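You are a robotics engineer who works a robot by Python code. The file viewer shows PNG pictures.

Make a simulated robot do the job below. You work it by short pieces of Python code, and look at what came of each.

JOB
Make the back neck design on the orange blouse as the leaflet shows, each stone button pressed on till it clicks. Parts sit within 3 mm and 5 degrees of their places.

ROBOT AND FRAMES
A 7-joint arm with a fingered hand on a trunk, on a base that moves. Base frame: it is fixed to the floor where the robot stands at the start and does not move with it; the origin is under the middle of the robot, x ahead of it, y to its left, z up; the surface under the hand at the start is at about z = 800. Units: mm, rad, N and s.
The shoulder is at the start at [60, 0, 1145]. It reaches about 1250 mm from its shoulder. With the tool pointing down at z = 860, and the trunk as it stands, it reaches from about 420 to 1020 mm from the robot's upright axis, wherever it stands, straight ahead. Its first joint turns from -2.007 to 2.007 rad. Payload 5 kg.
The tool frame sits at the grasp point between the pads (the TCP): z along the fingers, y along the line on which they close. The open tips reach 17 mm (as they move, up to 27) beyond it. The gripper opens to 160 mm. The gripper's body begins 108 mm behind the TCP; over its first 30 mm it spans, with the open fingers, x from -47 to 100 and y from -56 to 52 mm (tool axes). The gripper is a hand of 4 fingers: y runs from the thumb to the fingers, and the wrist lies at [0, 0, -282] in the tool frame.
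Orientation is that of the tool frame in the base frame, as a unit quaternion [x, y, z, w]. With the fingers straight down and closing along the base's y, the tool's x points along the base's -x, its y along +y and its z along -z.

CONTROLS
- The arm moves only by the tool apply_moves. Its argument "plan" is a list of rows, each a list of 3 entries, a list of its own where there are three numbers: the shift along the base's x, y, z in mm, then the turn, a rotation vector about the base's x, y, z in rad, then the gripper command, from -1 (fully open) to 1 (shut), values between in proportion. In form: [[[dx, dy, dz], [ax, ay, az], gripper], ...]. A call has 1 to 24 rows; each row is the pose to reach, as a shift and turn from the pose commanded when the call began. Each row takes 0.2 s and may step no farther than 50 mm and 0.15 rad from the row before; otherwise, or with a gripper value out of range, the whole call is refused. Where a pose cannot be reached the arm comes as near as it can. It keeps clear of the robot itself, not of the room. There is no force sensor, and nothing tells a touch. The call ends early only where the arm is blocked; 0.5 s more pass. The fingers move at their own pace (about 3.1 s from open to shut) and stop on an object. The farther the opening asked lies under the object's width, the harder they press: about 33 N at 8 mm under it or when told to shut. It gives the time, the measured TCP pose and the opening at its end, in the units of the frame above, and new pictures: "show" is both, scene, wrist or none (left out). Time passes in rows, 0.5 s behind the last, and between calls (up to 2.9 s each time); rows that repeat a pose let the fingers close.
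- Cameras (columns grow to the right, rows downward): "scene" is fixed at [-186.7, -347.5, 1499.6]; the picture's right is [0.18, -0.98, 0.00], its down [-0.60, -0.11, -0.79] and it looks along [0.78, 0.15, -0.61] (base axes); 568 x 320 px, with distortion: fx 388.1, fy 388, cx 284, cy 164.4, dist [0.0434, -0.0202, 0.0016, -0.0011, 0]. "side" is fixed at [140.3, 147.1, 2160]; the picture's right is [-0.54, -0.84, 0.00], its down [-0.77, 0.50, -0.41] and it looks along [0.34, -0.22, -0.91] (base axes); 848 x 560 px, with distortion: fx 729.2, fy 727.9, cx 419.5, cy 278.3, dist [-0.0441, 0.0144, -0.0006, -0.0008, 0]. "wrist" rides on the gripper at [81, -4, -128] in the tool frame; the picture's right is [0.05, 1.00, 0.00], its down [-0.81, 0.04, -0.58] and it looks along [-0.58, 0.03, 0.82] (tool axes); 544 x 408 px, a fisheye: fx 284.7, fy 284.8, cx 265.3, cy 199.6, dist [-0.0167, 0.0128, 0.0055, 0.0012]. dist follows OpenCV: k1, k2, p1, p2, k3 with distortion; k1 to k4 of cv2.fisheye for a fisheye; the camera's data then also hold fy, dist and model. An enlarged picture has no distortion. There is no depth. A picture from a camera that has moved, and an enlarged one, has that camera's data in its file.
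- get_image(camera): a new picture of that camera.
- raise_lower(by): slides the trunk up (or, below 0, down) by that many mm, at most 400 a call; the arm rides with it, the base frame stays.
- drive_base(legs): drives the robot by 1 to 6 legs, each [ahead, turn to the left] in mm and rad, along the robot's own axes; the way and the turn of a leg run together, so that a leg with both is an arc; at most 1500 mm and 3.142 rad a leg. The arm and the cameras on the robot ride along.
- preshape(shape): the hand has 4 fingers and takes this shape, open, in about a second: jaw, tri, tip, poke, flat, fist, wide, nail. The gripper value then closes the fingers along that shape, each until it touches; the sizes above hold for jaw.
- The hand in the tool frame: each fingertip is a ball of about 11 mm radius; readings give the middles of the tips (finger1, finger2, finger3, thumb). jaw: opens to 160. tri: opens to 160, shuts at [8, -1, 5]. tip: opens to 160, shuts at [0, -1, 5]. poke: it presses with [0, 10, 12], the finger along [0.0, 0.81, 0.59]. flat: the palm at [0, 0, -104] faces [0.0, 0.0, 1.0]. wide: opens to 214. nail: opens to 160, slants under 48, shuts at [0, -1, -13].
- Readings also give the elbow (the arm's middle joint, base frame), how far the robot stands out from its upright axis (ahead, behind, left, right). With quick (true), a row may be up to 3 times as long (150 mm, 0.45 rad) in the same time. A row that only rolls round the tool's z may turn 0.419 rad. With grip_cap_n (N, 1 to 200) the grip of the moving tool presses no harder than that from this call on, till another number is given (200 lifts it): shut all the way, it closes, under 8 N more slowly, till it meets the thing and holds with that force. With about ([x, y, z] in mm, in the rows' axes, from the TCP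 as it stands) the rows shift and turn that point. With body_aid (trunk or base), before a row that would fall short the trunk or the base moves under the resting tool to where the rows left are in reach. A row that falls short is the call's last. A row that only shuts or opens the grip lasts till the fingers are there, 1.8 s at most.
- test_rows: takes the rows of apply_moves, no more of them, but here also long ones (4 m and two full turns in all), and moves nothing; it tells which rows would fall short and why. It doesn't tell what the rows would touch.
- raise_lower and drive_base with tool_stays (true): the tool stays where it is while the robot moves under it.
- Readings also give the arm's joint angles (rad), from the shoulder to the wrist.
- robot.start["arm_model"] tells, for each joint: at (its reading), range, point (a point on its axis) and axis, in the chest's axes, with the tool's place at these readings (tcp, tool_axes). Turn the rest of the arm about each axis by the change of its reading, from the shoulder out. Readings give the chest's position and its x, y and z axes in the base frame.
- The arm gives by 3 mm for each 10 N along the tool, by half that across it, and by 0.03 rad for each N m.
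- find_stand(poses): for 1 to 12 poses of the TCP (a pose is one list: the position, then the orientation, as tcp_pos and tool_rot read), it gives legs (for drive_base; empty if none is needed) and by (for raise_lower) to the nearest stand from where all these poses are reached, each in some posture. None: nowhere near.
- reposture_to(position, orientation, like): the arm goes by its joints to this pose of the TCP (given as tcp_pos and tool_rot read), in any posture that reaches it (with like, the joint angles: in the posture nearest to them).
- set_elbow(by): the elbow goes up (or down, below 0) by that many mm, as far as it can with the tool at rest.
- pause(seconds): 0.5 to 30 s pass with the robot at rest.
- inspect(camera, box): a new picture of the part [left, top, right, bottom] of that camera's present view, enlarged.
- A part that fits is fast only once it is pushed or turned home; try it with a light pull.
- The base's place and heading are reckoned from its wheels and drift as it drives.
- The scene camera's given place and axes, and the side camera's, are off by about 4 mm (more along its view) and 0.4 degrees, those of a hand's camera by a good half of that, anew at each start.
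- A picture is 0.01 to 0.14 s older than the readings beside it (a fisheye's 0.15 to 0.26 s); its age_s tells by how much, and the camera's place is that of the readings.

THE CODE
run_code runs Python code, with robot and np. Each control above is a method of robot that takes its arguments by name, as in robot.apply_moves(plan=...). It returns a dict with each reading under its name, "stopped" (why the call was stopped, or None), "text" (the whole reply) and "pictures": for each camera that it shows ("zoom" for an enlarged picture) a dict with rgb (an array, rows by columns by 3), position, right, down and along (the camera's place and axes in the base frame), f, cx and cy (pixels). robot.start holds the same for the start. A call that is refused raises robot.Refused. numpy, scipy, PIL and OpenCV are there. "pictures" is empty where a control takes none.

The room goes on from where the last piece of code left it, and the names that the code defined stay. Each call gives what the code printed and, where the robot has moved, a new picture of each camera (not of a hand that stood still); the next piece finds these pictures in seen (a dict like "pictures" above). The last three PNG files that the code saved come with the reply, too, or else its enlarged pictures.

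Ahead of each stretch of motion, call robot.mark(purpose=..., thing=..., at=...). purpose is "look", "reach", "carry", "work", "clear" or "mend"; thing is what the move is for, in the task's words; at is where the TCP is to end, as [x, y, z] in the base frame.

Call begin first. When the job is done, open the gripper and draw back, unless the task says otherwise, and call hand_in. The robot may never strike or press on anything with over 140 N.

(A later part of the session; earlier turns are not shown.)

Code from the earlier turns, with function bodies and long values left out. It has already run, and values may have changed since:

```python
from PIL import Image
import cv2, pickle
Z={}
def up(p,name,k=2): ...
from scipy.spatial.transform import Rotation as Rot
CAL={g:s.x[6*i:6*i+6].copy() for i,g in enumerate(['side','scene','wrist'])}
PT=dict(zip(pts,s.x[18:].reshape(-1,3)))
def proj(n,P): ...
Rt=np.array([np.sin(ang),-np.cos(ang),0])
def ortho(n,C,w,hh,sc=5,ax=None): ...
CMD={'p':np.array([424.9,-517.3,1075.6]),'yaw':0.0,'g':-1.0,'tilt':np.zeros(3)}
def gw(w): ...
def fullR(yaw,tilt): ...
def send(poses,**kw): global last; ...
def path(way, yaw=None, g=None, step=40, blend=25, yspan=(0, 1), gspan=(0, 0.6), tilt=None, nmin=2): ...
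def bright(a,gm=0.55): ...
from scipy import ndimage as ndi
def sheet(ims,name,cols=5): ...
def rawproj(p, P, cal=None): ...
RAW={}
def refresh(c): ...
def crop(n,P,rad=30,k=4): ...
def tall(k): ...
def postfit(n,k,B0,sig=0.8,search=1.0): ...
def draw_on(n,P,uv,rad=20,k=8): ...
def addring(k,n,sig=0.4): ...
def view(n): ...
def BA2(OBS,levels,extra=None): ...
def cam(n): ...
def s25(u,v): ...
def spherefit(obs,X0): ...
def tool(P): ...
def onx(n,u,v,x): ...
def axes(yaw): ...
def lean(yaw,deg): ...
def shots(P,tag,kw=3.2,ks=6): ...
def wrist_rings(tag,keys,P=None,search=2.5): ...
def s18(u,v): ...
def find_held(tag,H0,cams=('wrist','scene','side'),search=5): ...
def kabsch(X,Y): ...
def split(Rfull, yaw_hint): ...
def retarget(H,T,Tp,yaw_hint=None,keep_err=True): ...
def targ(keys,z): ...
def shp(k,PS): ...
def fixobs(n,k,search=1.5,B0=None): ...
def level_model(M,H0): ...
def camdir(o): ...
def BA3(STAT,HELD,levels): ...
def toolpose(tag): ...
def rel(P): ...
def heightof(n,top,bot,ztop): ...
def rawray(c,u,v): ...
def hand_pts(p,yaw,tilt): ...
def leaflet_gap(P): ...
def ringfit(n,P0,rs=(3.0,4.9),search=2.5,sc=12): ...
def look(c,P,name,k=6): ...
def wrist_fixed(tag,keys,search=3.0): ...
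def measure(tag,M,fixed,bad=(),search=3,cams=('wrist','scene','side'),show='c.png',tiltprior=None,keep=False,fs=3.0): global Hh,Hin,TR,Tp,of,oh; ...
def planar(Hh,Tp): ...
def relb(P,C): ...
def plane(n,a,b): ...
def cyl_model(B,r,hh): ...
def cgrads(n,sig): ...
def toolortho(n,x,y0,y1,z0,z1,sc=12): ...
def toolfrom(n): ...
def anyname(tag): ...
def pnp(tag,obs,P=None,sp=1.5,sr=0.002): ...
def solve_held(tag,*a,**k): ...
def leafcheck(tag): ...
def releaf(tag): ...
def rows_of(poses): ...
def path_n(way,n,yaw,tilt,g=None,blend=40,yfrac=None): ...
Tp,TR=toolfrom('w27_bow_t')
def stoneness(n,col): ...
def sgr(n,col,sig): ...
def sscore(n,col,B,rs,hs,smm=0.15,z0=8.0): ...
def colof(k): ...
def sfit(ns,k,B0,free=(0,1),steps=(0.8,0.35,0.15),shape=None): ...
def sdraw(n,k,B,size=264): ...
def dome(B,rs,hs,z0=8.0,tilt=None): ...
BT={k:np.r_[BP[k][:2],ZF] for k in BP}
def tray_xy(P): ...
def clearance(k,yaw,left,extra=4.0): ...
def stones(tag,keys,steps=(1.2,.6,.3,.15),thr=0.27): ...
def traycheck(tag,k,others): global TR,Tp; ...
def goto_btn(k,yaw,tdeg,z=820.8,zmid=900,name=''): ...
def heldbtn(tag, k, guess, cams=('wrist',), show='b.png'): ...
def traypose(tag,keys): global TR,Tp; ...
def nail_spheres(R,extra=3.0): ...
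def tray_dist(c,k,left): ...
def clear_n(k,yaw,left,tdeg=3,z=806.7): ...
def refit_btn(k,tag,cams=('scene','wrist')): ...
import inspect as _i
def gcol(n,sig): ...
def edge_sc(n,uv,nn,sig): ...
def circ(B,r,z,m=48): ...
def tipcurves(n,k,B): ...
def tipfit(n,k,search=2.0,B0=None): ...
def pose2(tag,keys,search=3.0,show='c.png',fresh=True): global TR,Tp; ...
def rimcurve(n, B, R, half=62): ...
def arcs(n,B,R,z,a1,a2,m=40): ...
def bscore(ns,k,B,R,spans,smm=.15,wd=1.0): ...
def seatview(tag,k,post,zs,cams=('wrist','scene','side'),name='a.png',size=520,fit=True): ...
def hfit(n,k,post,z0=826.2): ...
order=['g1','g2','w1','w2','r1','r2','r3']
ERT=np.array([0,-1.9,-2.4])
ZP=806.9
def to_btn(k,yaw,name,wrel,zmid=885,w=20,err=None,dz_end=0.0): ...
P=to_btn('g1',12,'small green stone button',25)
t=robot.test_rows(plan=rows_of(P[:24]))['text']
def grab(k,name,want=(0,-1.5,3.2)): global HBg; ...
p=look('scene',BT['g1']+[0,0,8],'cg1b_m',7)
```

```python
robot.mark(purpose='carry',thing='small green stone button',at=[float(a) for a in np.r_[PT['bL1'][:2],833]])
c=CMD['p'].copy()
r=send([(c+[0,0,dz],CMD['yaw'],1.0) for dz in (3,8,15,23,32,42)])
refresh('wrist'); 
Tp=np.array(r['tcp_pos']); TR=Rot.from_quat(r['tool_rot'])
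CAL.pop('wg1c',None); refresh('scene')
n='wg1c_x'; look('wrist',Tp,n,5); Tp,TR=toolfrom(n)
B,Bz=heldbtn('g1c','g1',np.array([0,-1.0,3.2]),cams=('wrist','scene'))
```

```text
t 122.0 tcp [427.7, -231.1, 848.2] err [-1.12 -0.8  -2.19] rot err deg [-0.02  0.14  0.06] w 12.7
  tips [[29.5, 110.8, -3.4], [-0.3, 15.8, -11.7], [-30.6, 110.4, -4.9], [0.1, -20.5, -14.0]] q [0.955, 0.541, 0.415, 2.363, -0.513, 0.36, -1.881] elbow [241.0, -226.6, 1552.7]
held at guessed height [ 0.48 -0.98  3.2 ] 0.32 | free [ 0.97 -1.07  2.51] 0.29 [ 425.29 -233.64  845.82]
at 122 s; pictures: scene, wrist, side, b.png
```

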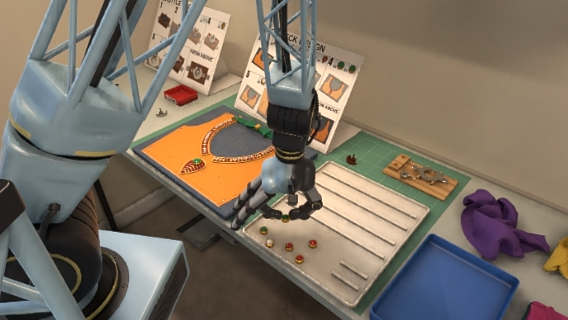

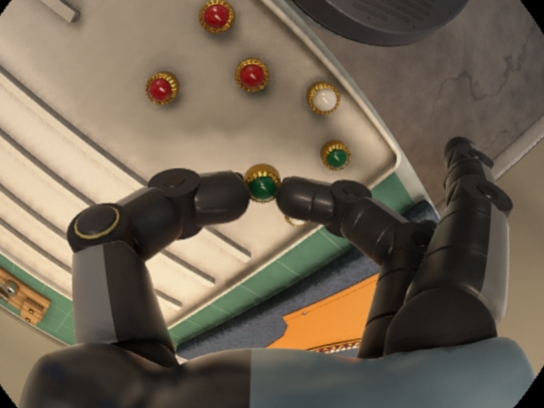

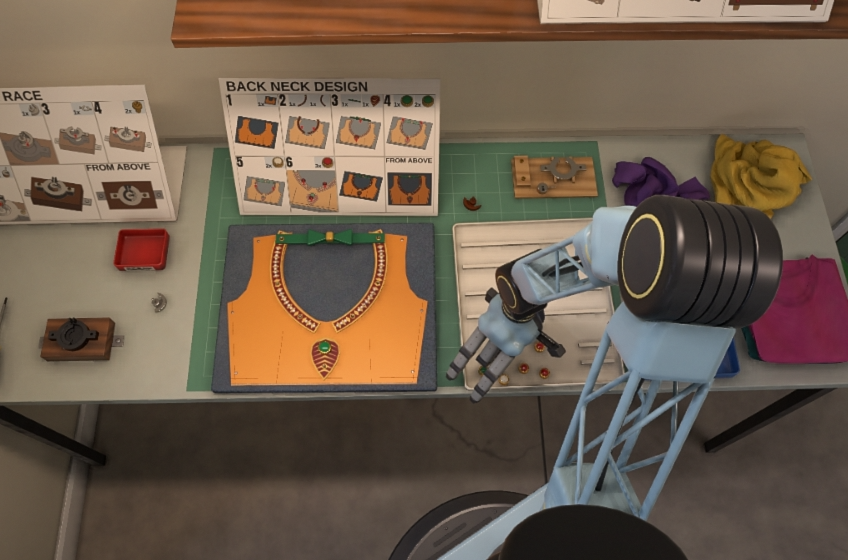

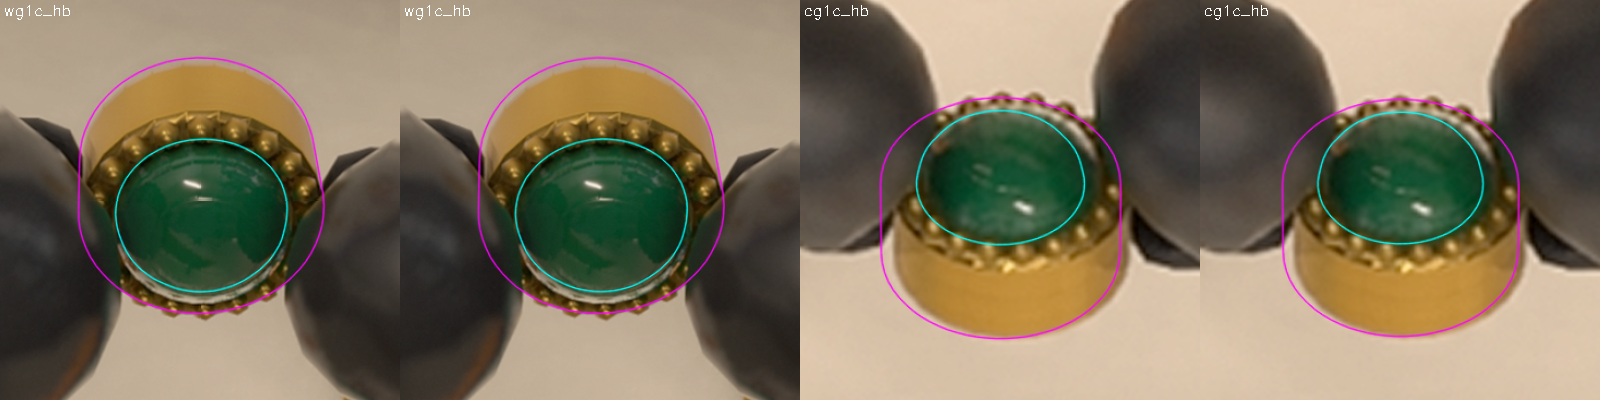

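```python
ERB=np.array([-1.6,-1.4,-2.6])
def seat(post): return 825.8+(3 if post in('L1','R1') else 0)
def to_post(post,yaw,HB,lift=False,zmid=885,err=None,hov=11.5):
    err=ERB if err is None else err
    tl=lean(yaw,3); tgt=np.r_[PT['b'+post][:2],seat(post)+hov]-fullR(yaw,tl).apply(HB); g=tgt-err
    c=CMD['p'].copy(); pre=[]; sv=dict(CMD)
    if lift:
        pre=[(c+[0,0,dz],CMD['yaw'],1.0,CMD['tilt']) for dz in (3,8,15,23,32)]; c=c+[0,0,32]; CMD['p']=c
    d=(g-c)*[1,1,0]; d/=np.linalg.norm(d)
    P=path([np.r_[(c+d*18)[:2],zmid],np.r_[(g-d*30)[:2],zmid],g+[0,0,5]],yaw=yaw,tilt=tl,step=46,yspan=(0.05,.88),blend=40)
    CMD.update(sv)
    return pre+P[:-1]+[(g+[0,0,dz],yaw,1.0,tl) for dz in (3,0,0,0)],tgt
def visible(keys):
    im=RAW['wrist']['rgb'].astype(np.float32); out=[]
    hand=np.zeros((408,544),np.uint8)
    for poly in ([(60,215),(140,165),(240,165),(245,230),(190,245),(160,290),(185,345),(60,350)],[(272,170),(365,172),(410,215),(440,215),(440,130),(490,140),(518,200),(515,345),(355,350),(372,270),(330,235),(275,228)],[(15,408),(20,360),(60,335),(520,330),(544,408)],[(238,155),(288,155),(288,212),(238,212)]):
        cv2.fillPoly(hand,[np.array(poly,np.int32)],1)
    for k in keys:
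        u,v=rawproj(RAW['wrist'],PT[k]+([0,0,6] if k[0]=='b' else 0),CAL['wrist'])
        if 8<u<536 and 8<v<400 and np.hypot(u-265,v-200)<310 and not hand[int(v),int(u)]: out.append(k)
    return out
HB=np.array([0.4,-1.0,3.4])
P,tgt=to_post('L1',-15,HB)
for q in P: print(np.round(q[0],1),round(q[1],1))
t=robot.test_rows(plan=rows_of(P))['text']; print(t); print(leaflet_gap(P[-6:]))
assert 'every row is in reach' in t and len(P)<=24
send(P)
done={'G':'C1'}
def lm(post):
    used=set(done.values())|{post}
    return ['b'+p for p in ['C2','L3','R3','L2','R2','L1','R1'] if p not in used]+['nTL','nTR','nML','nMR','nBL','nBR']
refresh('wrist'); ks=visible(lm('L1')); print(ks)
pose2('g1d',ks)
B,Bz=heldbtn('g1d','g1',HB,cams=('wrist','scene'))
print(B-PT['bL1'],Bz-PT['bL1'])
```

```text
[ 435.5 -226.7  862.9] 12.0
[ 455.8 -215.6  880.3] 10.9
[ 494.  -194.7  885. ] 8.2
[ 532.7 -173.6  885. ] 5.5
[ 571.4 -152.5  885. ] 2.8
[ 610.  -131.4  885. ] 0.1
[ 648.7 -110.3  885. ] -2.6
[687.4 -89.2 885. ] -5.3
[726.1 -68.1 885. ] -8.1
[764.7 -47.  885. ] -10.8
[803.4 -25.9 885. ] -13.5
[841.3  -5.3 878. ] -15.0
[862.7   6.4 862. ] -15.0
[871.6  11.3 849.3] -15
[871.6  11.3 846.3] -15
[871.6  11.3 846.3] -15
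[871.6  11.3 846.3] -15
every row is in reach
fingertips at the last pose, as now bent (base frame): [[871.0, 125.0, 855.0], [876.0, 25.0, 858.0], [929.0, 109.0, 855.0], [866.0, -9.0, 858.0]]
[86. 68. 57. 55. 55. 55.]
t 125.5 tcp [870.5, 10.5, 844.7] err [-1.11 -0.78 -1.65] rot err deg [ 0.21 -0.21  0.16] w 12.6
  tips [[30.1, 109.8, -3.7], [-0.3, 15.8, -11.7], [-30.6, 110.4, -4.9], [0.1, -20.5, -14.0]] q [0.208, 0.981, 0.342, 1.342, -0.307, 0.853, -1.121] elbow [489.3, -74.8, 1387.2]
[]

pnp g1d [0. 0. 0.] [0. 0. 0.] res []
Traceback (most recent call last):
  File "code102", line 33, in <module>
    pose2('g1d',ks)
    ~~~~~^^^^^^^^^^
  File "code93", line 56, in pose2
    print(); Tp,TR=pnp(tag,ob,sp=1.5,sr=0.002)
                   ~~~^^^^^^^^^^^^^^^^^^^^^^^^
  File "code62", line 10, in pnp
    return toolfrom(obs[0][1])
                    ~~~^^^
IndexError: list index out of range
at 126 s; pictures: scene, wrist, side
```

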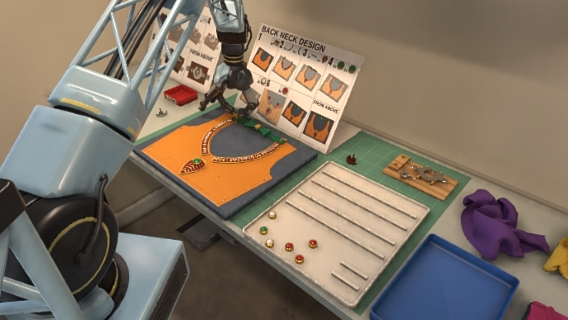

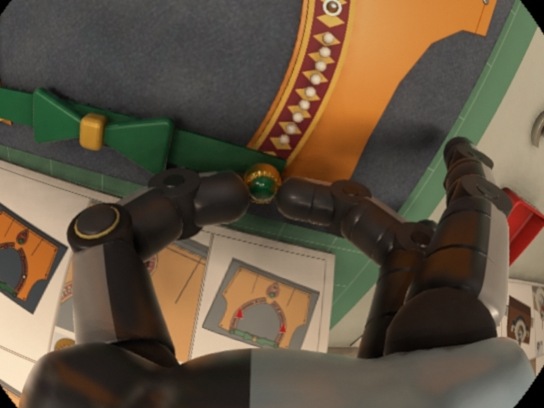

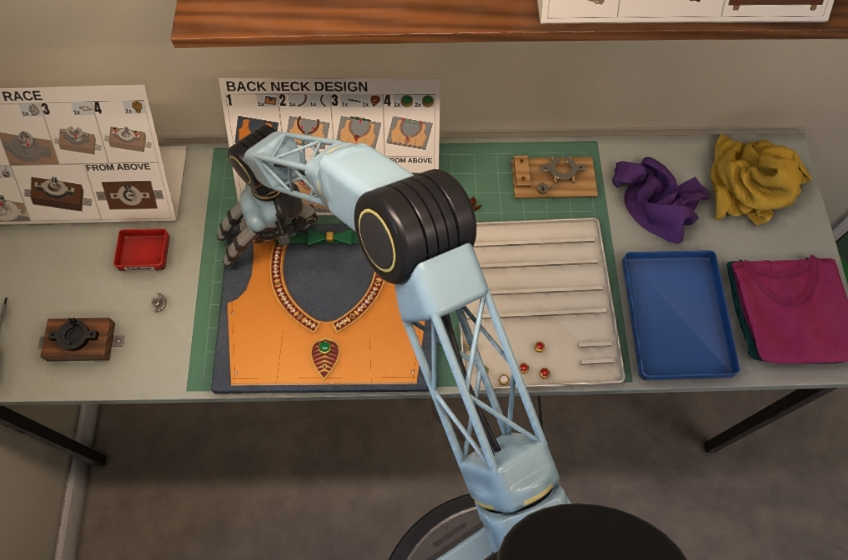

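```python
print([k for k in Z if 'ref' in k])
ims=[]
for n in ['sref_L1','cref_L1','sref_L2','cref_L2']:
    C=(PT['bL1'] if 'L1' in n else PT['bL2'])*[1,1,0]+[0,0,828.7]
    im,Pg=ortho(n,C,110,130,4); ims.append(bright(im,.8))
sheet(ims,'a.png',4)
p=look('wrist',(PT['bL1']+PT['bL2'])/2,'wg1d_m',2.4); up(p,'b.png',1.6)
```

```text
['sref_L1', 'cref_L1', 'sref_L2', 'cref_L2', 'sref_L3', 'cref_L3', 'sref_R1', 'cref_R1', 'sref_R2', 'cref_R2', 'sref_R3', 'cref_R3', 'sref_C1', 'cref_C1', 'sref_C2', 'cref_C2']
at 126 s; pictures: a.png, b.png
```

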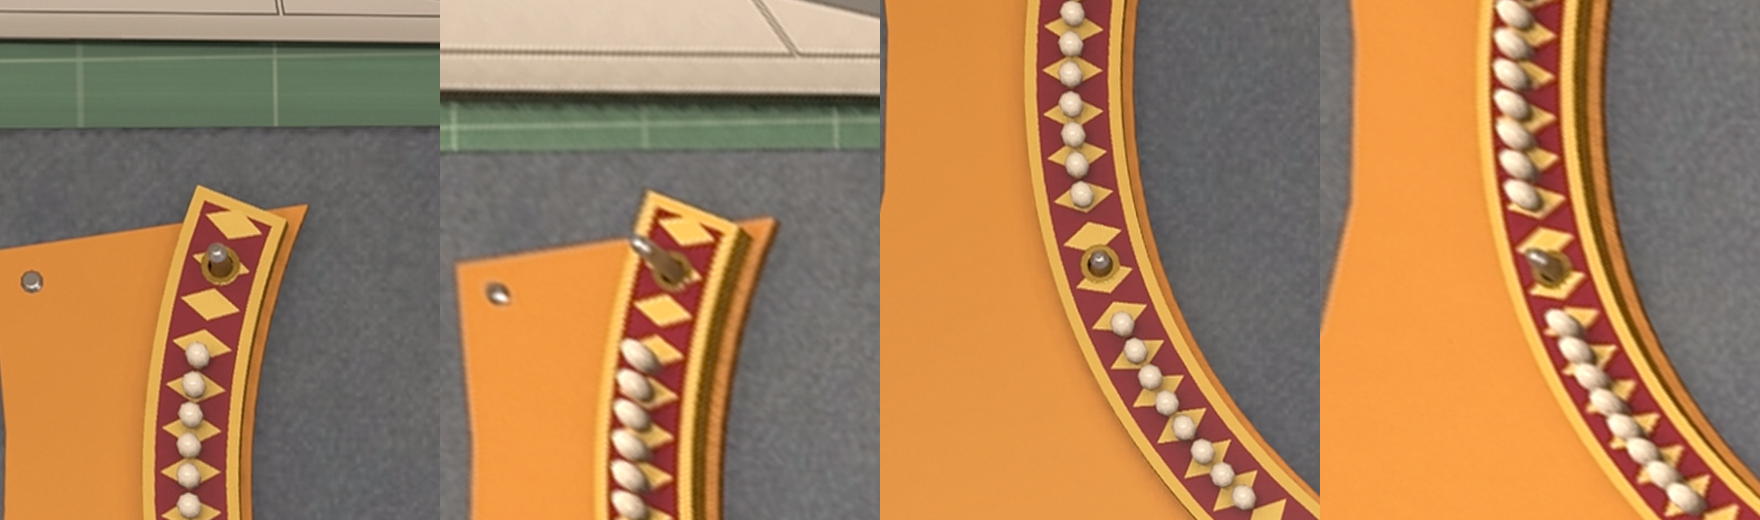

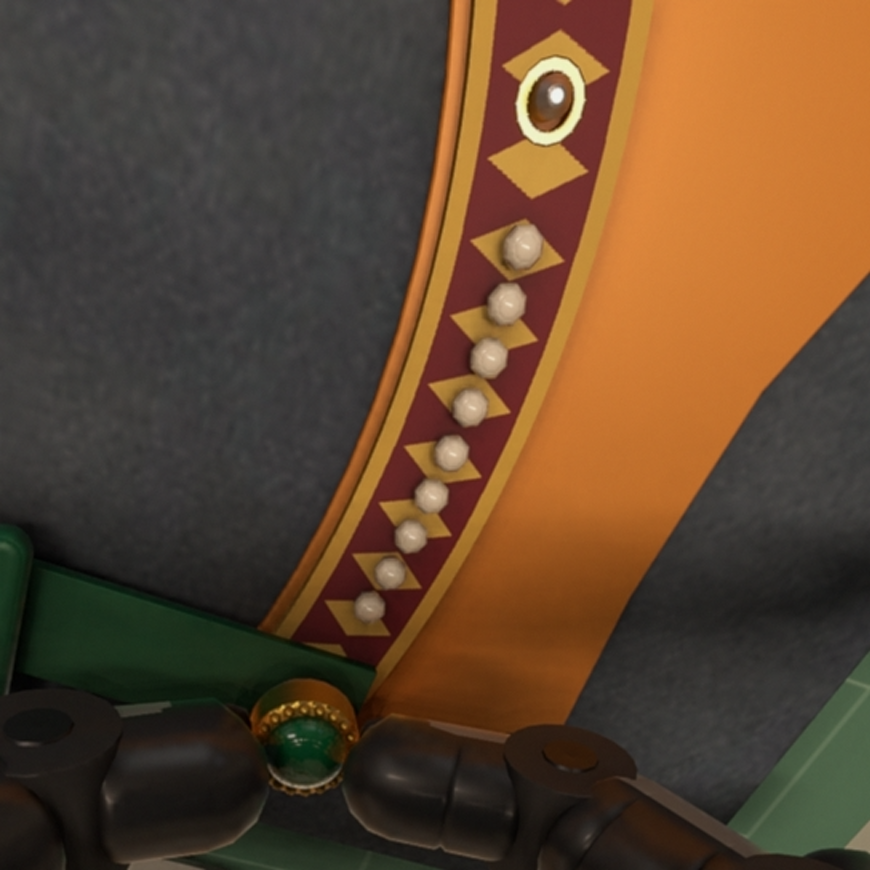

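```python
def wgrad(n,sig):
    key=('wg',round(sig,1)); p=Z[n]
    if key not in p:
        a=p['rgb'].astype(np.float32)+8; f=cv2.GaussianBlur(np.clip(a[...,2]/a[...,0],0.4,0.68),(0,0),sig)
        p[key]=(cv2.Sobel(f,-1,1,0)/8,cv2.Sobel(f,-1,0,1)/8)
    return p[key]
def sph(n,C,r,m=36):
    o,_=cam(n); d=(C-o)/np.linalg.norm(C-o); e1=np.cross(d,[0.3,0.9,0.1]); e1/=np.linalg.norm(e1); e2=np.cross(d,e1); t=np.linspace(0,2*np.pi,m,endpoint=False)
    P=proj(n,C+r*(np.cos(t)[:,None]*e1+np.sin(t)[:,None]*e2)); T=np.roll(P,-1,0)-np.roll(P,1,0); Nn=np.c_[T[:,1],-T[:,0]]; Nn/=np.linalg.norm(Nn,axis=1)[:,None]
    if ((P-P.mean(0))*Nn).sum()<0: Nn=-Nn
    return P,Nn
def pearlfit(n,C,search=2.0,r=2.75):
    P,Nn=sph(n,C,r); c=proj(n,C); J=np.c_[proj(n,C+[1,0,0])-c,proj(n,C+[0,1,0])-c]; o,R=cam(n); pxmm=Z[n]['f']/((C-o)@R[:,2]); b=np.zeros(2)
    for s,st,sg in ((search,.15,.3),(.25,.03,.2)):
        g=np.arange(-s,s+1e-6,st); D=np.stack(np.meshgrid(g,g),-1).reshape(-1,2)+b; uv=(P[None]+(D@J.T)[:,None,:]).astype(np.float32)
        sig=max(.8,sg*pxmm); gx,gy=wgrad(n,sig)
        G=-(cv2.remap(gx,uv[...,0],uv[...,1],cv2.INTER_LINEAR)*Nn[:,0]+cv2.remap(gy,uv[...,0],uv[...,1],cv2.INTER_LINEAR)*Nn[:,1])*sig
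        S=(np.sign(G)*np.sqrt(np.abs(G))).mean(-1); b=D[S.argmax()]
    return C+np.r_[b,0],float(S.max()),pxmm
PE={}
for side_ in 'LR':
    found=[]
    for j in '123':
        n='sref_'+side_+j; C=PT['b'+side_+j]*[1,1,0]+[0,0,828.5]
        im,Pg=ortho(n,C,130,130,4); a=im.astype(np.float32)+8; m=(a[...,2]/a[...,0]>0.68)&(a[...,0]>140)
        lab,nl_=ndi.label(ndi.binary_opening(m,iterations=3))
        for i in range(1,nl_+1):
            ar=(lab==i).sum()/16
            if 14<ar<36:
                Q=Pg[lab==i].mean(0)
                if min(np.linalg.norm((Q-PT[k])[:2]) for k in PT if k[0] in 'bn' and k[:3]!='bow')<7: continue
                found.append((np.linalg.norm(Q-C),j,Q))
    found.sort(key=lambda t:t[0]); keep=[]
    for d,j,Q in found:
        if all(np.linalg.norm(Q-q[1])>3 for q in keep): keep.append((j,Q))
    keep=[q for q in keep if ((q[1]-(PT['bL1']+PT['bR1'])/2)@Rt<0)==(side_=='L')]
    keep.sort(key=lambda q:np.linalg.norm(q[1]-PT['b'+side_+'1']))
    for i,(j,Q) in enumerate(keep):
        ns,nc='sref_'+side_+j,'cref_'+side_+j
        Q1,s1,_=pearlfit(ns,Q,1); Q2,s2,_=pearlfit(nc,Q1,1.5)
        PE['q%s%02d'%(side_,i)]=Q1; print(side_,i,j,Q1,round(s1,2),(Q2-Q1)[:2],round(s2,2))
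```

```text
L 0 1 [852.41  26.69 828.5 ] 0.26 [0.35 0.05] 0.26
L 1 1 [846.91  31.36 828.5 ] 0.26 [0.35 0.29] 0.24
L 2 1 [840.96  36.06 828.5 ] 0.26 [0.29 0.2 ] 0.25
L 3 1 [834.64  40.6  828.5 ] 0.26 [0.38 0.08] 0.25
L 4 2 [828.07  44.8  828.5 ] 0.26 [0.44 0.2 ] 0.25
L 5 2 [821.86  48.57 828.5 ] 0.27 [0.2  0.14] 0.25
L 6 2 [815.04  52.22 828.5 ] 0.26 [0.38 0.17] 0.24
L 7 2 [808.13  55.53 828.5 ] 0.26 [0.38 0.11] 0.24
L 8 2 [801.36  58.46 828.5 ] 0.26 [0.38 0.26] 0.25
L 9 2 [768.49  67.36 828.5 ] 0.26 [0.68 0.17] 0.2
L 10 2 [761.27  68.18 828.5 ] 0.26 [0.38 0.17] 0.17
L 11 2 [753.63  68.65 828.5 ] 0.26 [0.41 0.14] 0.17
L 12 2 [745.92  68.66 828.5 ] 0.26 [0.14 0.2 ] 0.17
L 13 3 [738.24  68.48 828.5 ] 0.26 [0.41 0.14] 0.17
L 14 3 [730.95  67.76 828.5 ] 0.26 [-0.22 -0.01] 0.17
L 15 3 [723.24  66.73 828.5 ] 0.26 [0.08 0.05] 0.17
L 16 3 [715.56  65.25 828.5 ] 0.25 [0.08 0.02] 0.22
L 17 3 [682.99  55.26 828.5 ] 0.25 [1.22 0.35] 0.21
L 18 3 [674.6   51.52 828.5 ] 0.25 [0.59 0.17] 0.17
L 19 3 [666.57  47.52 828.5 ] 0.25 [0.17 0.08] 0.23
R 0 1 [ 741.44 -150.69  828.5 ] 0.26 [0.77 0.05] 0.23
R 1 1 [ 734.89 -147.68  828.5 ] 0.26 [0.29 0.02] 0.22
R 2 1 [ 728.03 -144.32  828.5 ] 0.26 [0.2  0.11] 0.23
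R 3 1 [ 721.23 -140.51  828.5 ] 0.26 [0.35 0.02] 0.24
R 4 2 [ 714.54 -136.53  828.5 ] 0.25 [ 0.17 -0.07] 0.24
R 5 2 [ 708.46 -132.49  828.5 ] 0.26 [0.11 0.05] 0.25
R 6 2 [ 702.23 -127.93  828.5 ] 0.26 [0.17 0.08] 0.24
R 7 2 [ 696.28 -123.12  828.5 ] 0.25 [0.08 0.08] 0.25
R 8 2 [ 690.78 -118.23  828.5 ] 0.25 [0.32 0.11] 0.25
R 9 2 [668.54 -92.3  828.5 ] 0.25 [-0.07  0.17] 0.26
R 10 2 [664.71 -86.1  828.5 ] 0.25 [0.05 0.17] 0.26
R 11 2 [661.04 -79.4  828.5 ] 0.26 [-0.07 -0.1 ] 0.26
R 12 2 [657.73 -72.43 828.5 ] 0.25 [-0.13  0.02] 0.26
R 13 3 [654.62 -65.24 828.5 ] 0.25 [ 0.05 -0.04] 0.26
R 14 3 [652.12 -58.32 828.5 ] 0.25 [0.23 0.08] 0.26
R 15 3 [649.84 -50.91 828.5 ] 0.25 [ 0.11 -0.22] 0.26
R 16 3 [647.75 -43.4  828.5 ] 0.25 [ 0.2  -0.01] 0.26
R 17 3 [642.84  -9.56 828.5 ] 0.25 [ 0.2  -0.16] 0.25
R 18 3 [642.55  -0.42 828.5 ] 0.25 [ 0.17 -0.19] 0.26
R 19 3 [642.68   8.53 828.5 ] 0.25 [ 0.17 -0.19] 0.26
at 126 s; pictures: none, as the robot has not moved
```

```python
for k,Q in PE.items():
    j=min('123',key=lambda j:np.linalg.norm(Q-PT['b'+k[1]+j])); o,_=cam('sref_'+k[1]+j); PT[k]=Q+(o-Q)*(0.3/(o-Q)[2])
def bandshift(side_,idx,cams=('scene',)):
    out={}
    for c in cams:
        for i in idx:
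            k='q%s%02d'%(side_,i); n='%snow_%s'%({'scene':'c','side':'s'}[c],k); look(c,PT[k],n,8); Q,s,_=pearlfit(n,PT[k],1.8); out[(c,k)]=(Q-PT[k],s); print(c,k,(Q-PT[k])[:2],round(s,2))
    return out
refresh('scene'); refresh('side')
o_=bandshift('L',[0,2,4,6,8],('scene','side'))
src=_i.getsource(pose2).replace("            elif k[0]=='k':","""            elif k[0]=='q':
                B,sc,pxmm=pearlfit(n,PT[k],s); o=(k,n,*proj(n,B),max(.5,.25*pxmm)); ok=sc>.15
                rad=int(7*pxmm)+1; kk=max(1,int(round(132/rad))); im=bright(crop(n,B,rad,kk),.75).copy(); cv2.polylines(im,[((sph(n,B,2.75)[0]-proj(n,B)+rad)*kk*16).astype(np.int32)],True,(0,255,255),1,cv2.LINE_AA,4); im=cv2.resize(im,(264,264))
            elif k[0]=='k':""")
exec(src)
pose2('g1d',['qL00','qL02','qL04','qL06','qL08','bL2','nML'])
B,Bz=heldbtn('g1d','g1',HB,cams=('wrist','scene'))
print(B-PT['bL1'],Bz-PT['bL1'])
```

```text
scene qL00 [-0.34 -0.61] 0.25
scene qL02 [-0.43 -0.28] 0.26
scene qL04 [-0.04 -0.37] 0.25
scene qL06 [-0.1  -0.28] 0.24
scene qL08 [-0.13 -0.25] 0.26
side qL00 [-0.19 -0.1 ] 0.23
side qL02 [-0.19  0.05] 0.26
side qL04 [ 0.02 -0.01] 0.25
side qL06 [0.02 0.02] 0.25
side qL08 [-0.04  0.05] 0.26
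qL00 [ 2.18 -0.97] 0.24; qL02 [ 2.12 -0.88] 0.26; qL04 [ 2.51 -0.97] 0.27; qL06 [ 2.48 -0.94] 0.26; qL08 [ 2.48 -0.88] 0.26; bL2 [ 2.2  -0.77] 1.14; nML [ 2.32 -1.25] 4.32; 
pnp g1d [ 0.13 -1.79 -1.33] [0.05 0.1  0.02] res [ 0.36  0.1   0.06  0.42  0.24 -1.2   0.18 -1.09 -0.02 -1.05 -0.82  0.99  0.59  0.19]
qL00 [-0.05 -0.11] 0.24; qL02 [-0.08 -0.02] 0.26; qL04 [ 0.28 -0.08] 0.27; qL06 [ 0.25 -0.08] 0.26; qL08 [ 0.22 -0.02] 0.26; bL2 [0.15 0.33] 1.08; nML [-0.05 -0.12] 4.31; 
pnp g1d [ 0.08 -1.88 -1.5 ] [0.02 0.08 0.02] res [ 0.84  0.25  0.45  0.51  0.48 -0.94  0.49 -0.83  0.25 -0.65 -2.5   0.13  0.7   0.72]
TCP [867.82  10.85 843.39] minus cmd [-3.79 -0.44 -2.96]
held at guessed height [ 0.13 -1.81  3.35] 0.2 | free [-0.05 -0.96  3.53] 0.23 [867.68  10.11 839.81]
[-2.12  0.12 17.02] [-1.73  0.91 16.89]
at 126 s; pictures: c.png, b.png
```

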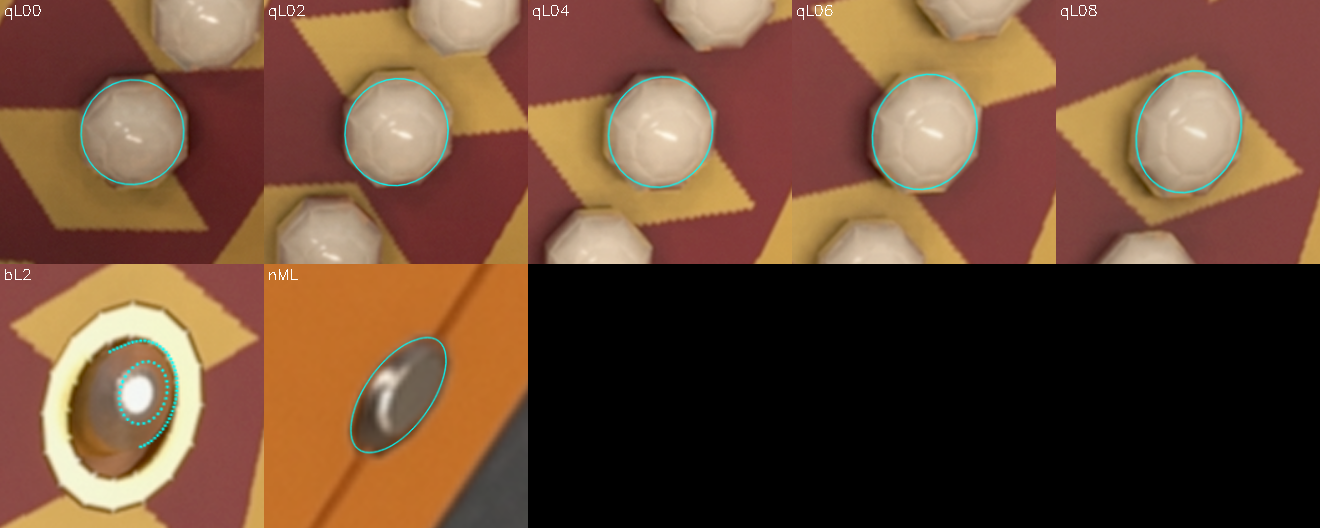

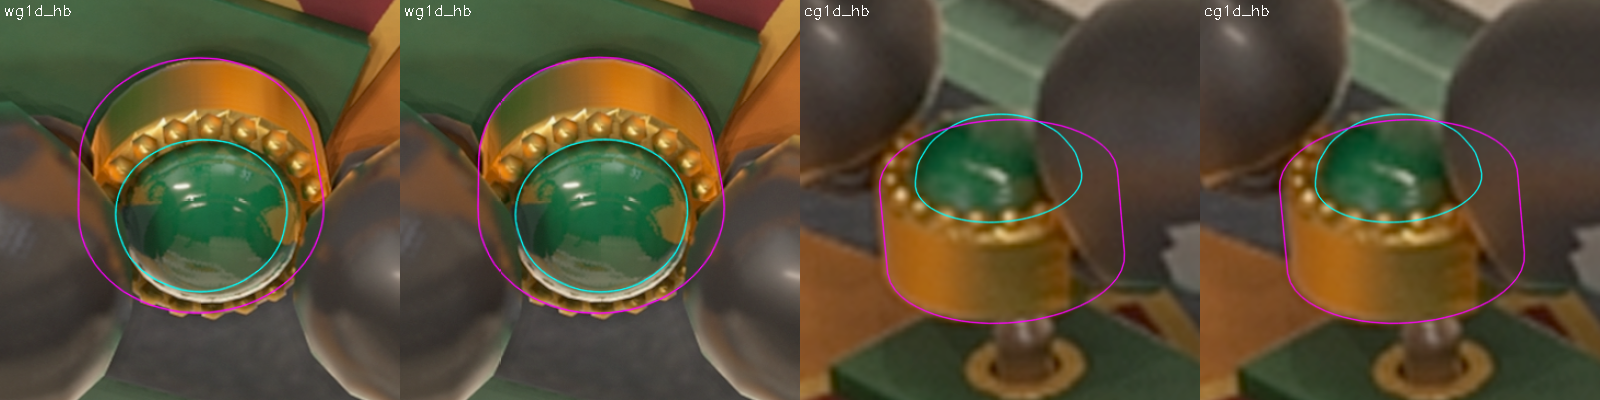

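```python
def rimfit(n,B0,R,span=(-78,78),search=1.5,sides=(),zside=(1,6.5)):
    P,Nn=arcs(n,B0,R,0,*span,m=50)
    for s in sides:
        a=np.array([arcs(n,B0,R,z,s*90-1,s*90+1,3)[0][1] for z in np.linspace(*zside,14)]); T=a[-1]-a[0]; T/=np.linalg.norm(T)
        P=np.r_[P,a]; Nn=np.r_[Nn,np.tile([T[1],-T[0]],(14,1))]
    c=proj(n,B0); J=np.c_[proj(n,B0+[1,0,0])-c,proj(n,B0+[0,1,0])-c]; o,Rm=cam(n); pxmm=Z[n]['f']/((B0-o)@Rm[:,2]); b=np.zeros(2)
    for s,st,sg in ((search,.1,.15),(.2,.025,.1)):
        g=np.arange(-s,s+1e-6,st); D=np.stack(np.meshgrid(g,g),-1).reshape(-1,2)+b
        S=edge_sc(n,P[None]+(D@J.T)[:,None,:],Nn,max(.8,sg*pxmm)).mean(-1); b=D[S.argmax()]
    return B0+np.r_[b,0],float(S.max()*np.sqrt(max(.8,.1*pxmm)))
def rimdraw(n,Q,R,size=500,post=None):
    o,Rm=cam(n); pxmm=Z[n]['f']/((Q-o)@Rm[:,2]); rad=int((R+8)*pxmm); kk=max(1,int(round(size/2/rad))); C=Q+[0,0,2]
    im=bright(crop(n,C,rad,kk),.7).copy(); cc=proj(n,C); pts=[]
    for z,a in ((0,90),(8,180)): pts+=list(arcs(n,Q,R,z,-a,a,a//4)[0])
    for q in pts: cv2.circle(im,tuple(((q-cc+rad)*kk*16).astype(int)),16,(0,255,255),-1,cv2.LINE_AA,4)
    if post:
        for q in tipcurves(n,'b'+post,PT['b'+post])[0][::3]: cv2.circle(im,tuple(((q-cc+rad)*kk*16).astype(int)),14,(255,0,255),-1,cv2.LINE_AA,4)
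    im=cv2.resize(im,(size,size)); cv2.putText(im,n,(3,15),0,.5,(255,255,255),1); return im
B0=Tp+TR.apply(HB)
for R in (9.4,9.55,9.7,9.85,10):
    Bw,s=rimfit('wg1d_hb',B0,R); Bc,s2=rimfit('cg1d_hb',B0,R,(-85,35),sides=(-1,)); print(R,tool(Bw),Bw-PT['bL1'],round(s,2),'| scene',Bc-PT['bL1'],round(s2,2))
Bw,s=rimfit('wg1d_hb',B0,9.7)
sheet([rimdraw(n,Bw,9.7,700,'L1') for n in ('wg1d_hb','cg1d_hb')],'a.png',2)
```

```text
9.4 [ 0.63 -0.93  3.4 ] [-2.38  1.1  17.02] 1.19 | scene [-2.65  0.75 17.02] 1.03
9.55 [ 0.46 -1.17  3.39] [-2.28  0.83 17.02] 1.24 | scene [-2.53  0.65 17.02] 1.03
9.7 [ 0.28 -1.07  3.4 ] [-2.08  0.88 17.02] 1.36 | scene [-2.35  0.6  17.02] 1.03
9.85 [ 0.08 -1.02  3.4 ] [-1.88  0.88 17.02] 1.45 | scene [-2.18  0.53 17.02] 1.03
10 [-0.12 -0.99  3.4 ] [-1.68  0.85 17.02] 1.43 | scene [-1.95  0.5  17.02] 1.03
at 126 s; pictures: a.png
```

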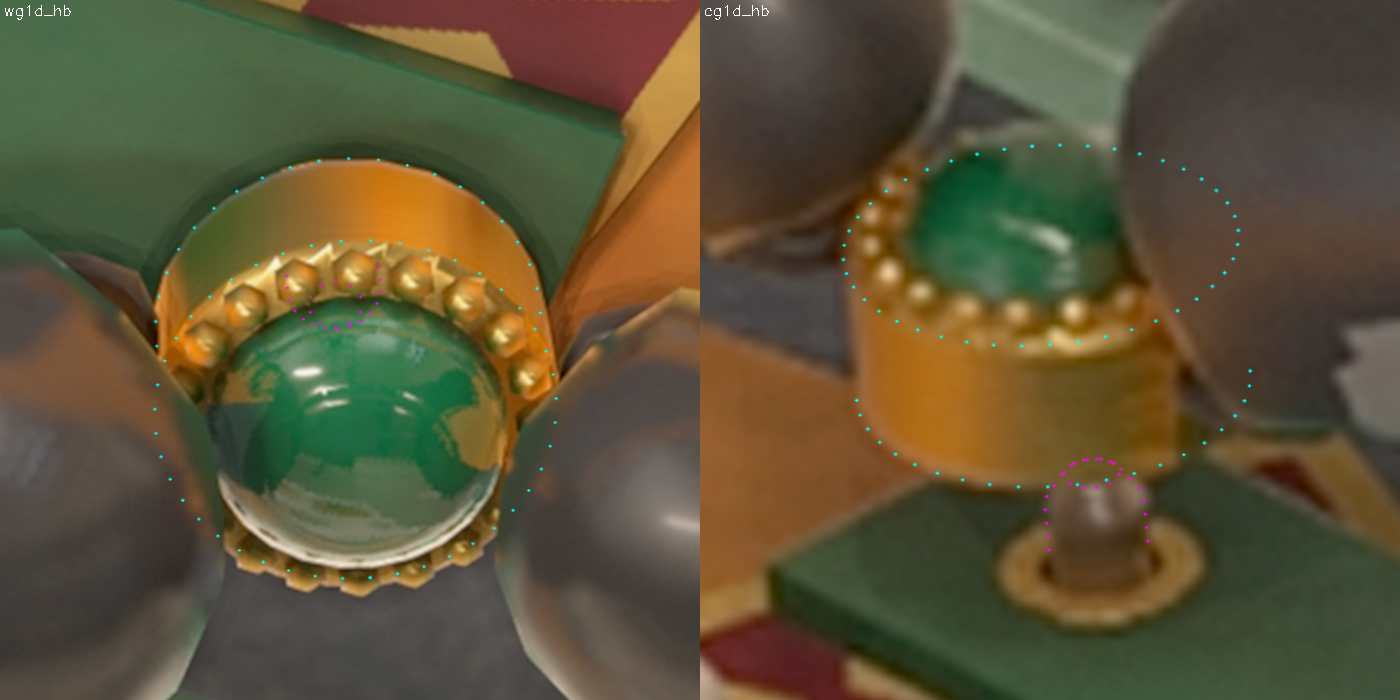

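```python
RS=9.85
def lower(k,post,Bw,name,stop=1.5):
    global cN
    d=np.r_[(PT['b'+post]-Bw)[:2],0]; drop=Bw[2]-seat(post); c0=CMD['p']+d; cN=c0-[0,0,drop]   # neutral command at the seat
    robot.mark(purpose='carry',thing=name,at=[float(a) for a in Tp+d-[0,0,drop]])
    L=drop-stop; print('corr',d,'drop',drop)
    return send([(c0-[0,0,L*f],CMD['yaw'],1.0) for f in (.1,.3,.55,.8,1,1,1)])
def heldrim(tag,k,post,HB,R=RS,sspan=(-85,35),sides=(-1,),show='a.png',search=1.5):
    B0=Tp+TR.apply(HB); nw,nc='w%s_hb'%tag,'c%s_hb'%tag
    look('wrist',B0+[0,0,5],nw,6); look('scene',B0+[0,0,5],nc,8)
    Bw,s=rimfit(nw,B0,R,search=search); Bc,s2=rimfit(nc,Bw,R,sspan,sides=sides,search=search); S=np.r_[PT['b'+post][:2],seat(post)]
    print('in tool',tool(Bw),'from seat: wrist',Bw-S,round(s,2),'| scene',Bc-S,round(s2,2))
    sheet([rimdraw(n,Bw,R,600,post) for n in (nw,nc)],show,2); return Bw
Bw,s=rimfit('wg1d_hb',B0,RS)
lower('g1','L1',Bw,'small green stone button')
KL1=['qL00','qL02','qL04','qL06','qL08']
pose2('g1e',KL1+['nML'])
Bw=heldrim('g1e','g1','L1',HB)
```

```text
corr [ 1.88 -0.88  0.  ] drop 11.13806577171647
t 127.0 tcp [873.3, 9.2, 836.4] err [-0.19 -1.21 -0.31] rot err deg [ 0.21 -0.21  0.16] w 12.6
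  tips [[30.1, 109.8, -3.7], [-0.3, 15.8, -11.7], [-30.6, 110.4, -4.9], [0.1, -20.5, -14.0]] q [0.206, 0.997, 0.34, 1.332, -0.309, 0.846, -1.122] elbow [496.6, -76.1, 1380.7]
qL00 [ 0.32 -0.85] 0.24; qL02 [ 0.26 -0.73] 0.26; qL04 [ 0.62 -0.79] 0.26; qL06 [ 0.53 -0.76] 0.26; qL08 [ 0.5  -0.64] 0.26; nML [ 0.29 -0.39] 4.36; 
pnp g1e [ 0.75 -0.68 -0.04] [-0.03 -0.02 -0.01] res [ 0.36  0.59 -0.03  0.85  0.1  -0.75  0.09 -0.53 -0.31 -0.48 -0.08  0.16]
qL00 [-0.17 -0.08] 0.24; qL02 [-0.2   0.04] 0.26; qL04 [ 0.16 -0.05] 0.26; qL06 [ 0.13 -0.02] 0.26; qL08 [0.13 0.04] 0.27; nML [-0.01  0.01] 4.39; 
pnp g1e [ 0.76 -0.69 -0.04] [-0.03 -0.03 -0.01] res [ 0.4   0.59 -0.08  0.84  0.11 -0.66  0.02 -0.55 -0.21 -0.53 -0.09  0.15]
TCP [870.32  10.02 834.1 ] minus cmd [-3.16 -0.39 -2.61]
in tool [ 0.31 -1.03  3.4 ] from seat: wrist [0.4  0.1  1.84] 1.23 | scene [1.18 0.07 1.84] 1.12
at 127 s; pictures: scene, wrist, side, c.png, a.png
```

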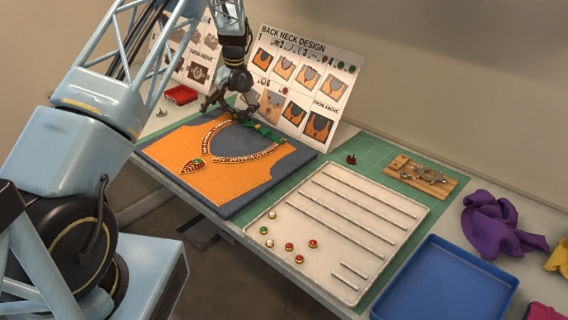

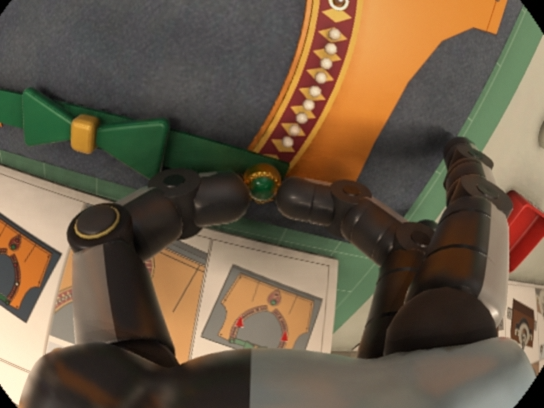

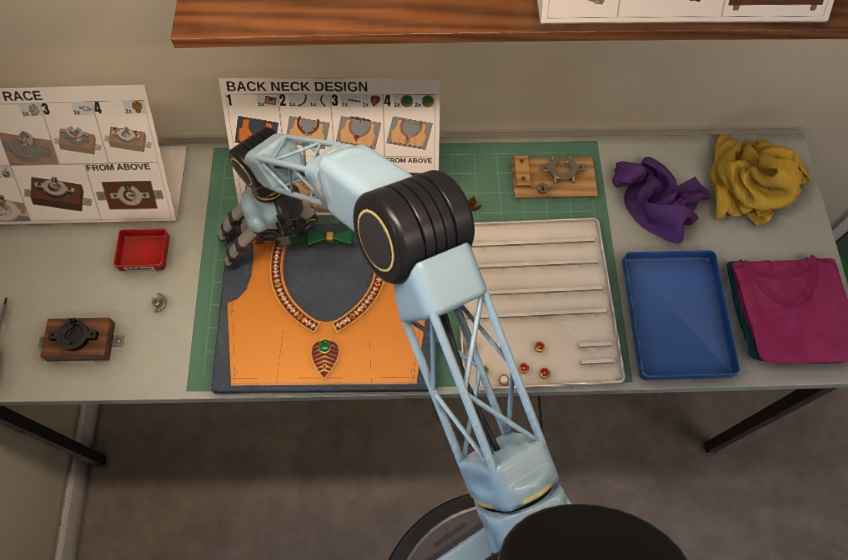

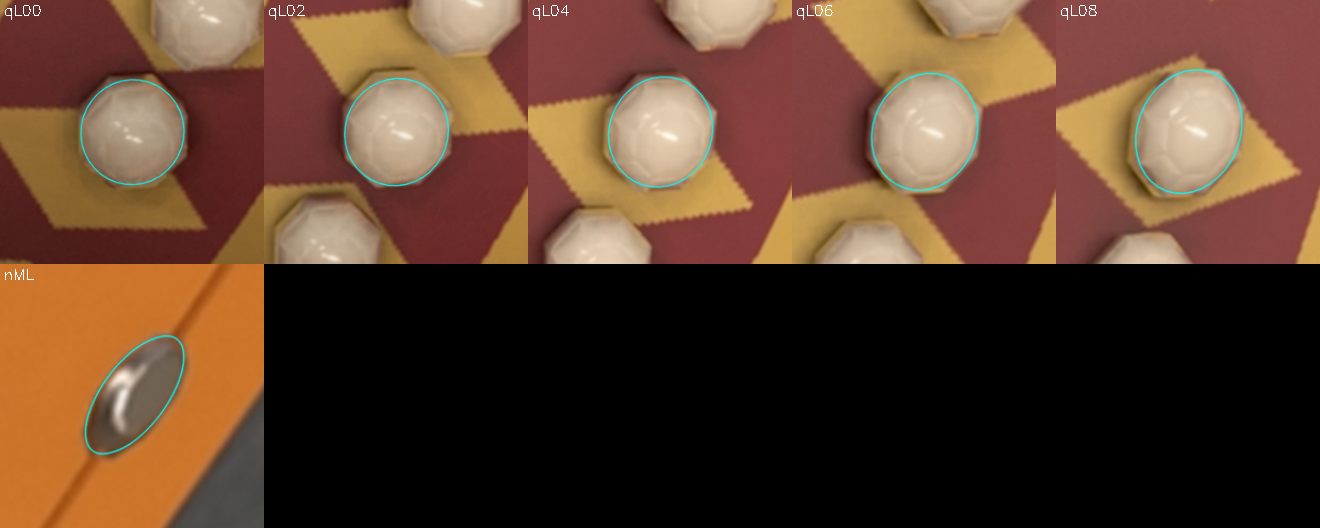

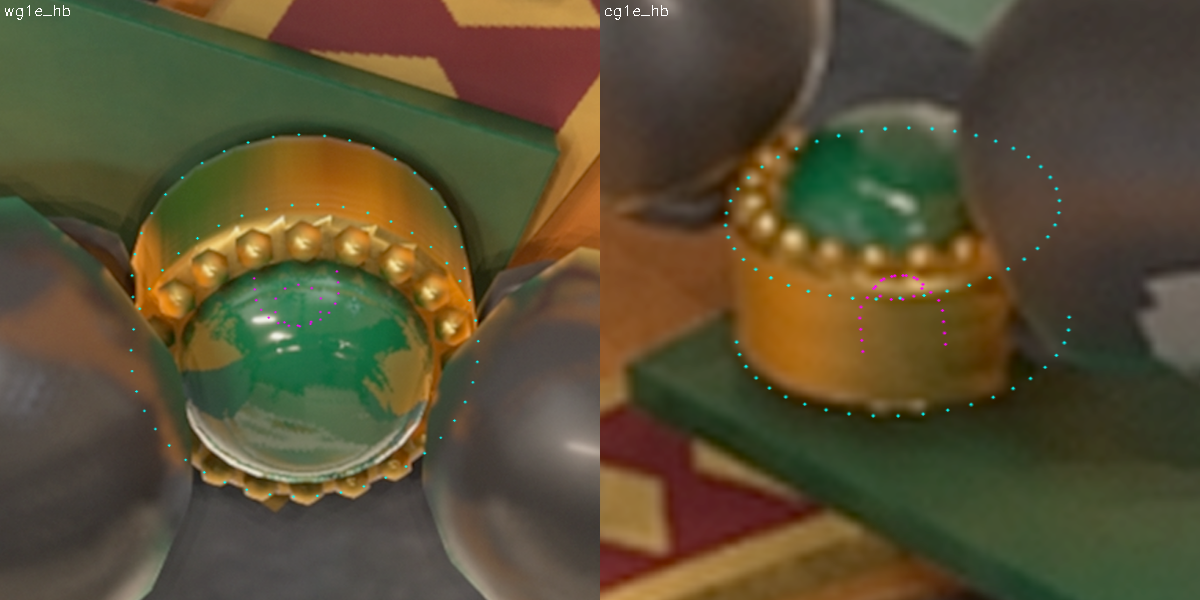

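```python
def press(k,name,d=(0,0),depth=6.5):
    global cN
    c=CMD['p'].copy(); cN=cN+np.r_[d,0]; tz=cN[2]-depth
    robot.mark(purpose='work',thing=name,at=[float(a) for a in Tp+np.r_[d,cN[2]-c[2]]])
    return send([(np.r_[cN[:2],c[2]+(tz-c[2])*f],CMD['yaw'],1.0) for f in (.2,.5,.8,1,1,1)])
def pull(name,up=3.0):
    c=CMD['p'].copy(); tz=cN[2]+up
    robot.mark(purpose='work',thing=name+' (light pull)',at=[float(a) for a in Tp+[0,0,up+.5]])
    return send([(np.r_[cN[:2],c[2]+(tz-c[2])*f],CMD['yaw'],1.0) for f in (.35,.7,1,1,1)])
def seatfit(tag,post,R=RS,cams=('wrist','scene'),show='a.png',sspan=(-85,35),zr=(-2,5)):
    ims=[]; S=np.r_[PT['b'+post][:2],seat(post)]; out=[]
    for c in cams:
        n='%s%s_st%s'%({'wrist':'w','scene':'c','side':'s'}[c],tag,post); look(c,S+[0,0,5],n,6 if c=='wrist' else 8)
        o,Rm=cam(n); pxmm=Z[n]['f']/((S-o)@Rm[:,2]); zz=np.arange(zr[0],zr[1],.05); sc=[]
        for dz in zz:
            P,Nn=arcs(n,S+[0,0,dz],R,0,*((-70,70) if c!='scene' else sspan)); sc.append(edge_sc(n,P[None],Nn,max(.8,.1*pxmm)).mean())
        dz=zz[int(np.argmax(sc))]; out.append(dz); print(c,'base above seat',round(dz,2),'score',round(float(max(sc)),2),end=' | ')
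        ims.append(rimdraw(n,S,R,600))
    print()
    if show: sheet(ims,show,len(cams))
    return out,ims
press('g1','small green stone button',(-0.5,0))
pose2('g1f',KL1+['nML'])
seatfit('g1f','L1');
```

```text
t 128.3 tcp [873.3, 10.4, 832.9] err [ 0.31 -0.01  4.19] rot err deg [ 0.19 -0.33  0.16] w 14.5
  tips [[30.1, 109.8, -3.7], [-0.2, 15.8, -12.6], [-30.6, 110.4, -4.9], [0.0, -20.2, -15.3]] q [0.204, 1.0, 0.339, 1.332, -0.311, 0.841, -1.122] elbow [495.0, -74.9, 1378.3]
qL00 [ 1.43 -0.13] 0.24; qL02 [1.31 0.05] 0.26; qL04 [ 1.61 -0.01] 0.27; qL06 [1.46 0.02] 0.26; qL08 [1.37 0.11] 0.26; nML [1.01 0.2 ] 4.35; 
pnp g1f [-0.18 -1.27 -0.41] [ 0.01 -0.04  0.07] res [ 0.43  0.16 -0.19  0.58 -0.07 -0.89 -0.11 -0.51 -0.45 -0.29  0.22  0.46]
qL00 [-0.08 -0.08] 0.24; qL02 [-0.14  0.04] 0.26; qL04 [0.25 0.01] 0.26; qL06 [0.13 0.04] 0.26; qL08 [0.07 0.1 ] 0.27; nML [-0.06 -0.06] 4.21; 
pnp g1f [-0.18 -1.27 -0.41] [ 0.01 -0.04  0.07] res [ 0.38  0.22 -0.07  0.57 -0.12 -1.01 -0.18 -0.53 -0.39 -0.23  0.22  0.45]
TCP [869.74   9.93 831.62] minus cmd [-3.25 -0.48  2.91]
wrist base above seat 0.15 score 0.96 | scene base above seat 0.45 score 1.08 |
at 128 s; pictures: scene, wrist, side, c.png, a.png
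```

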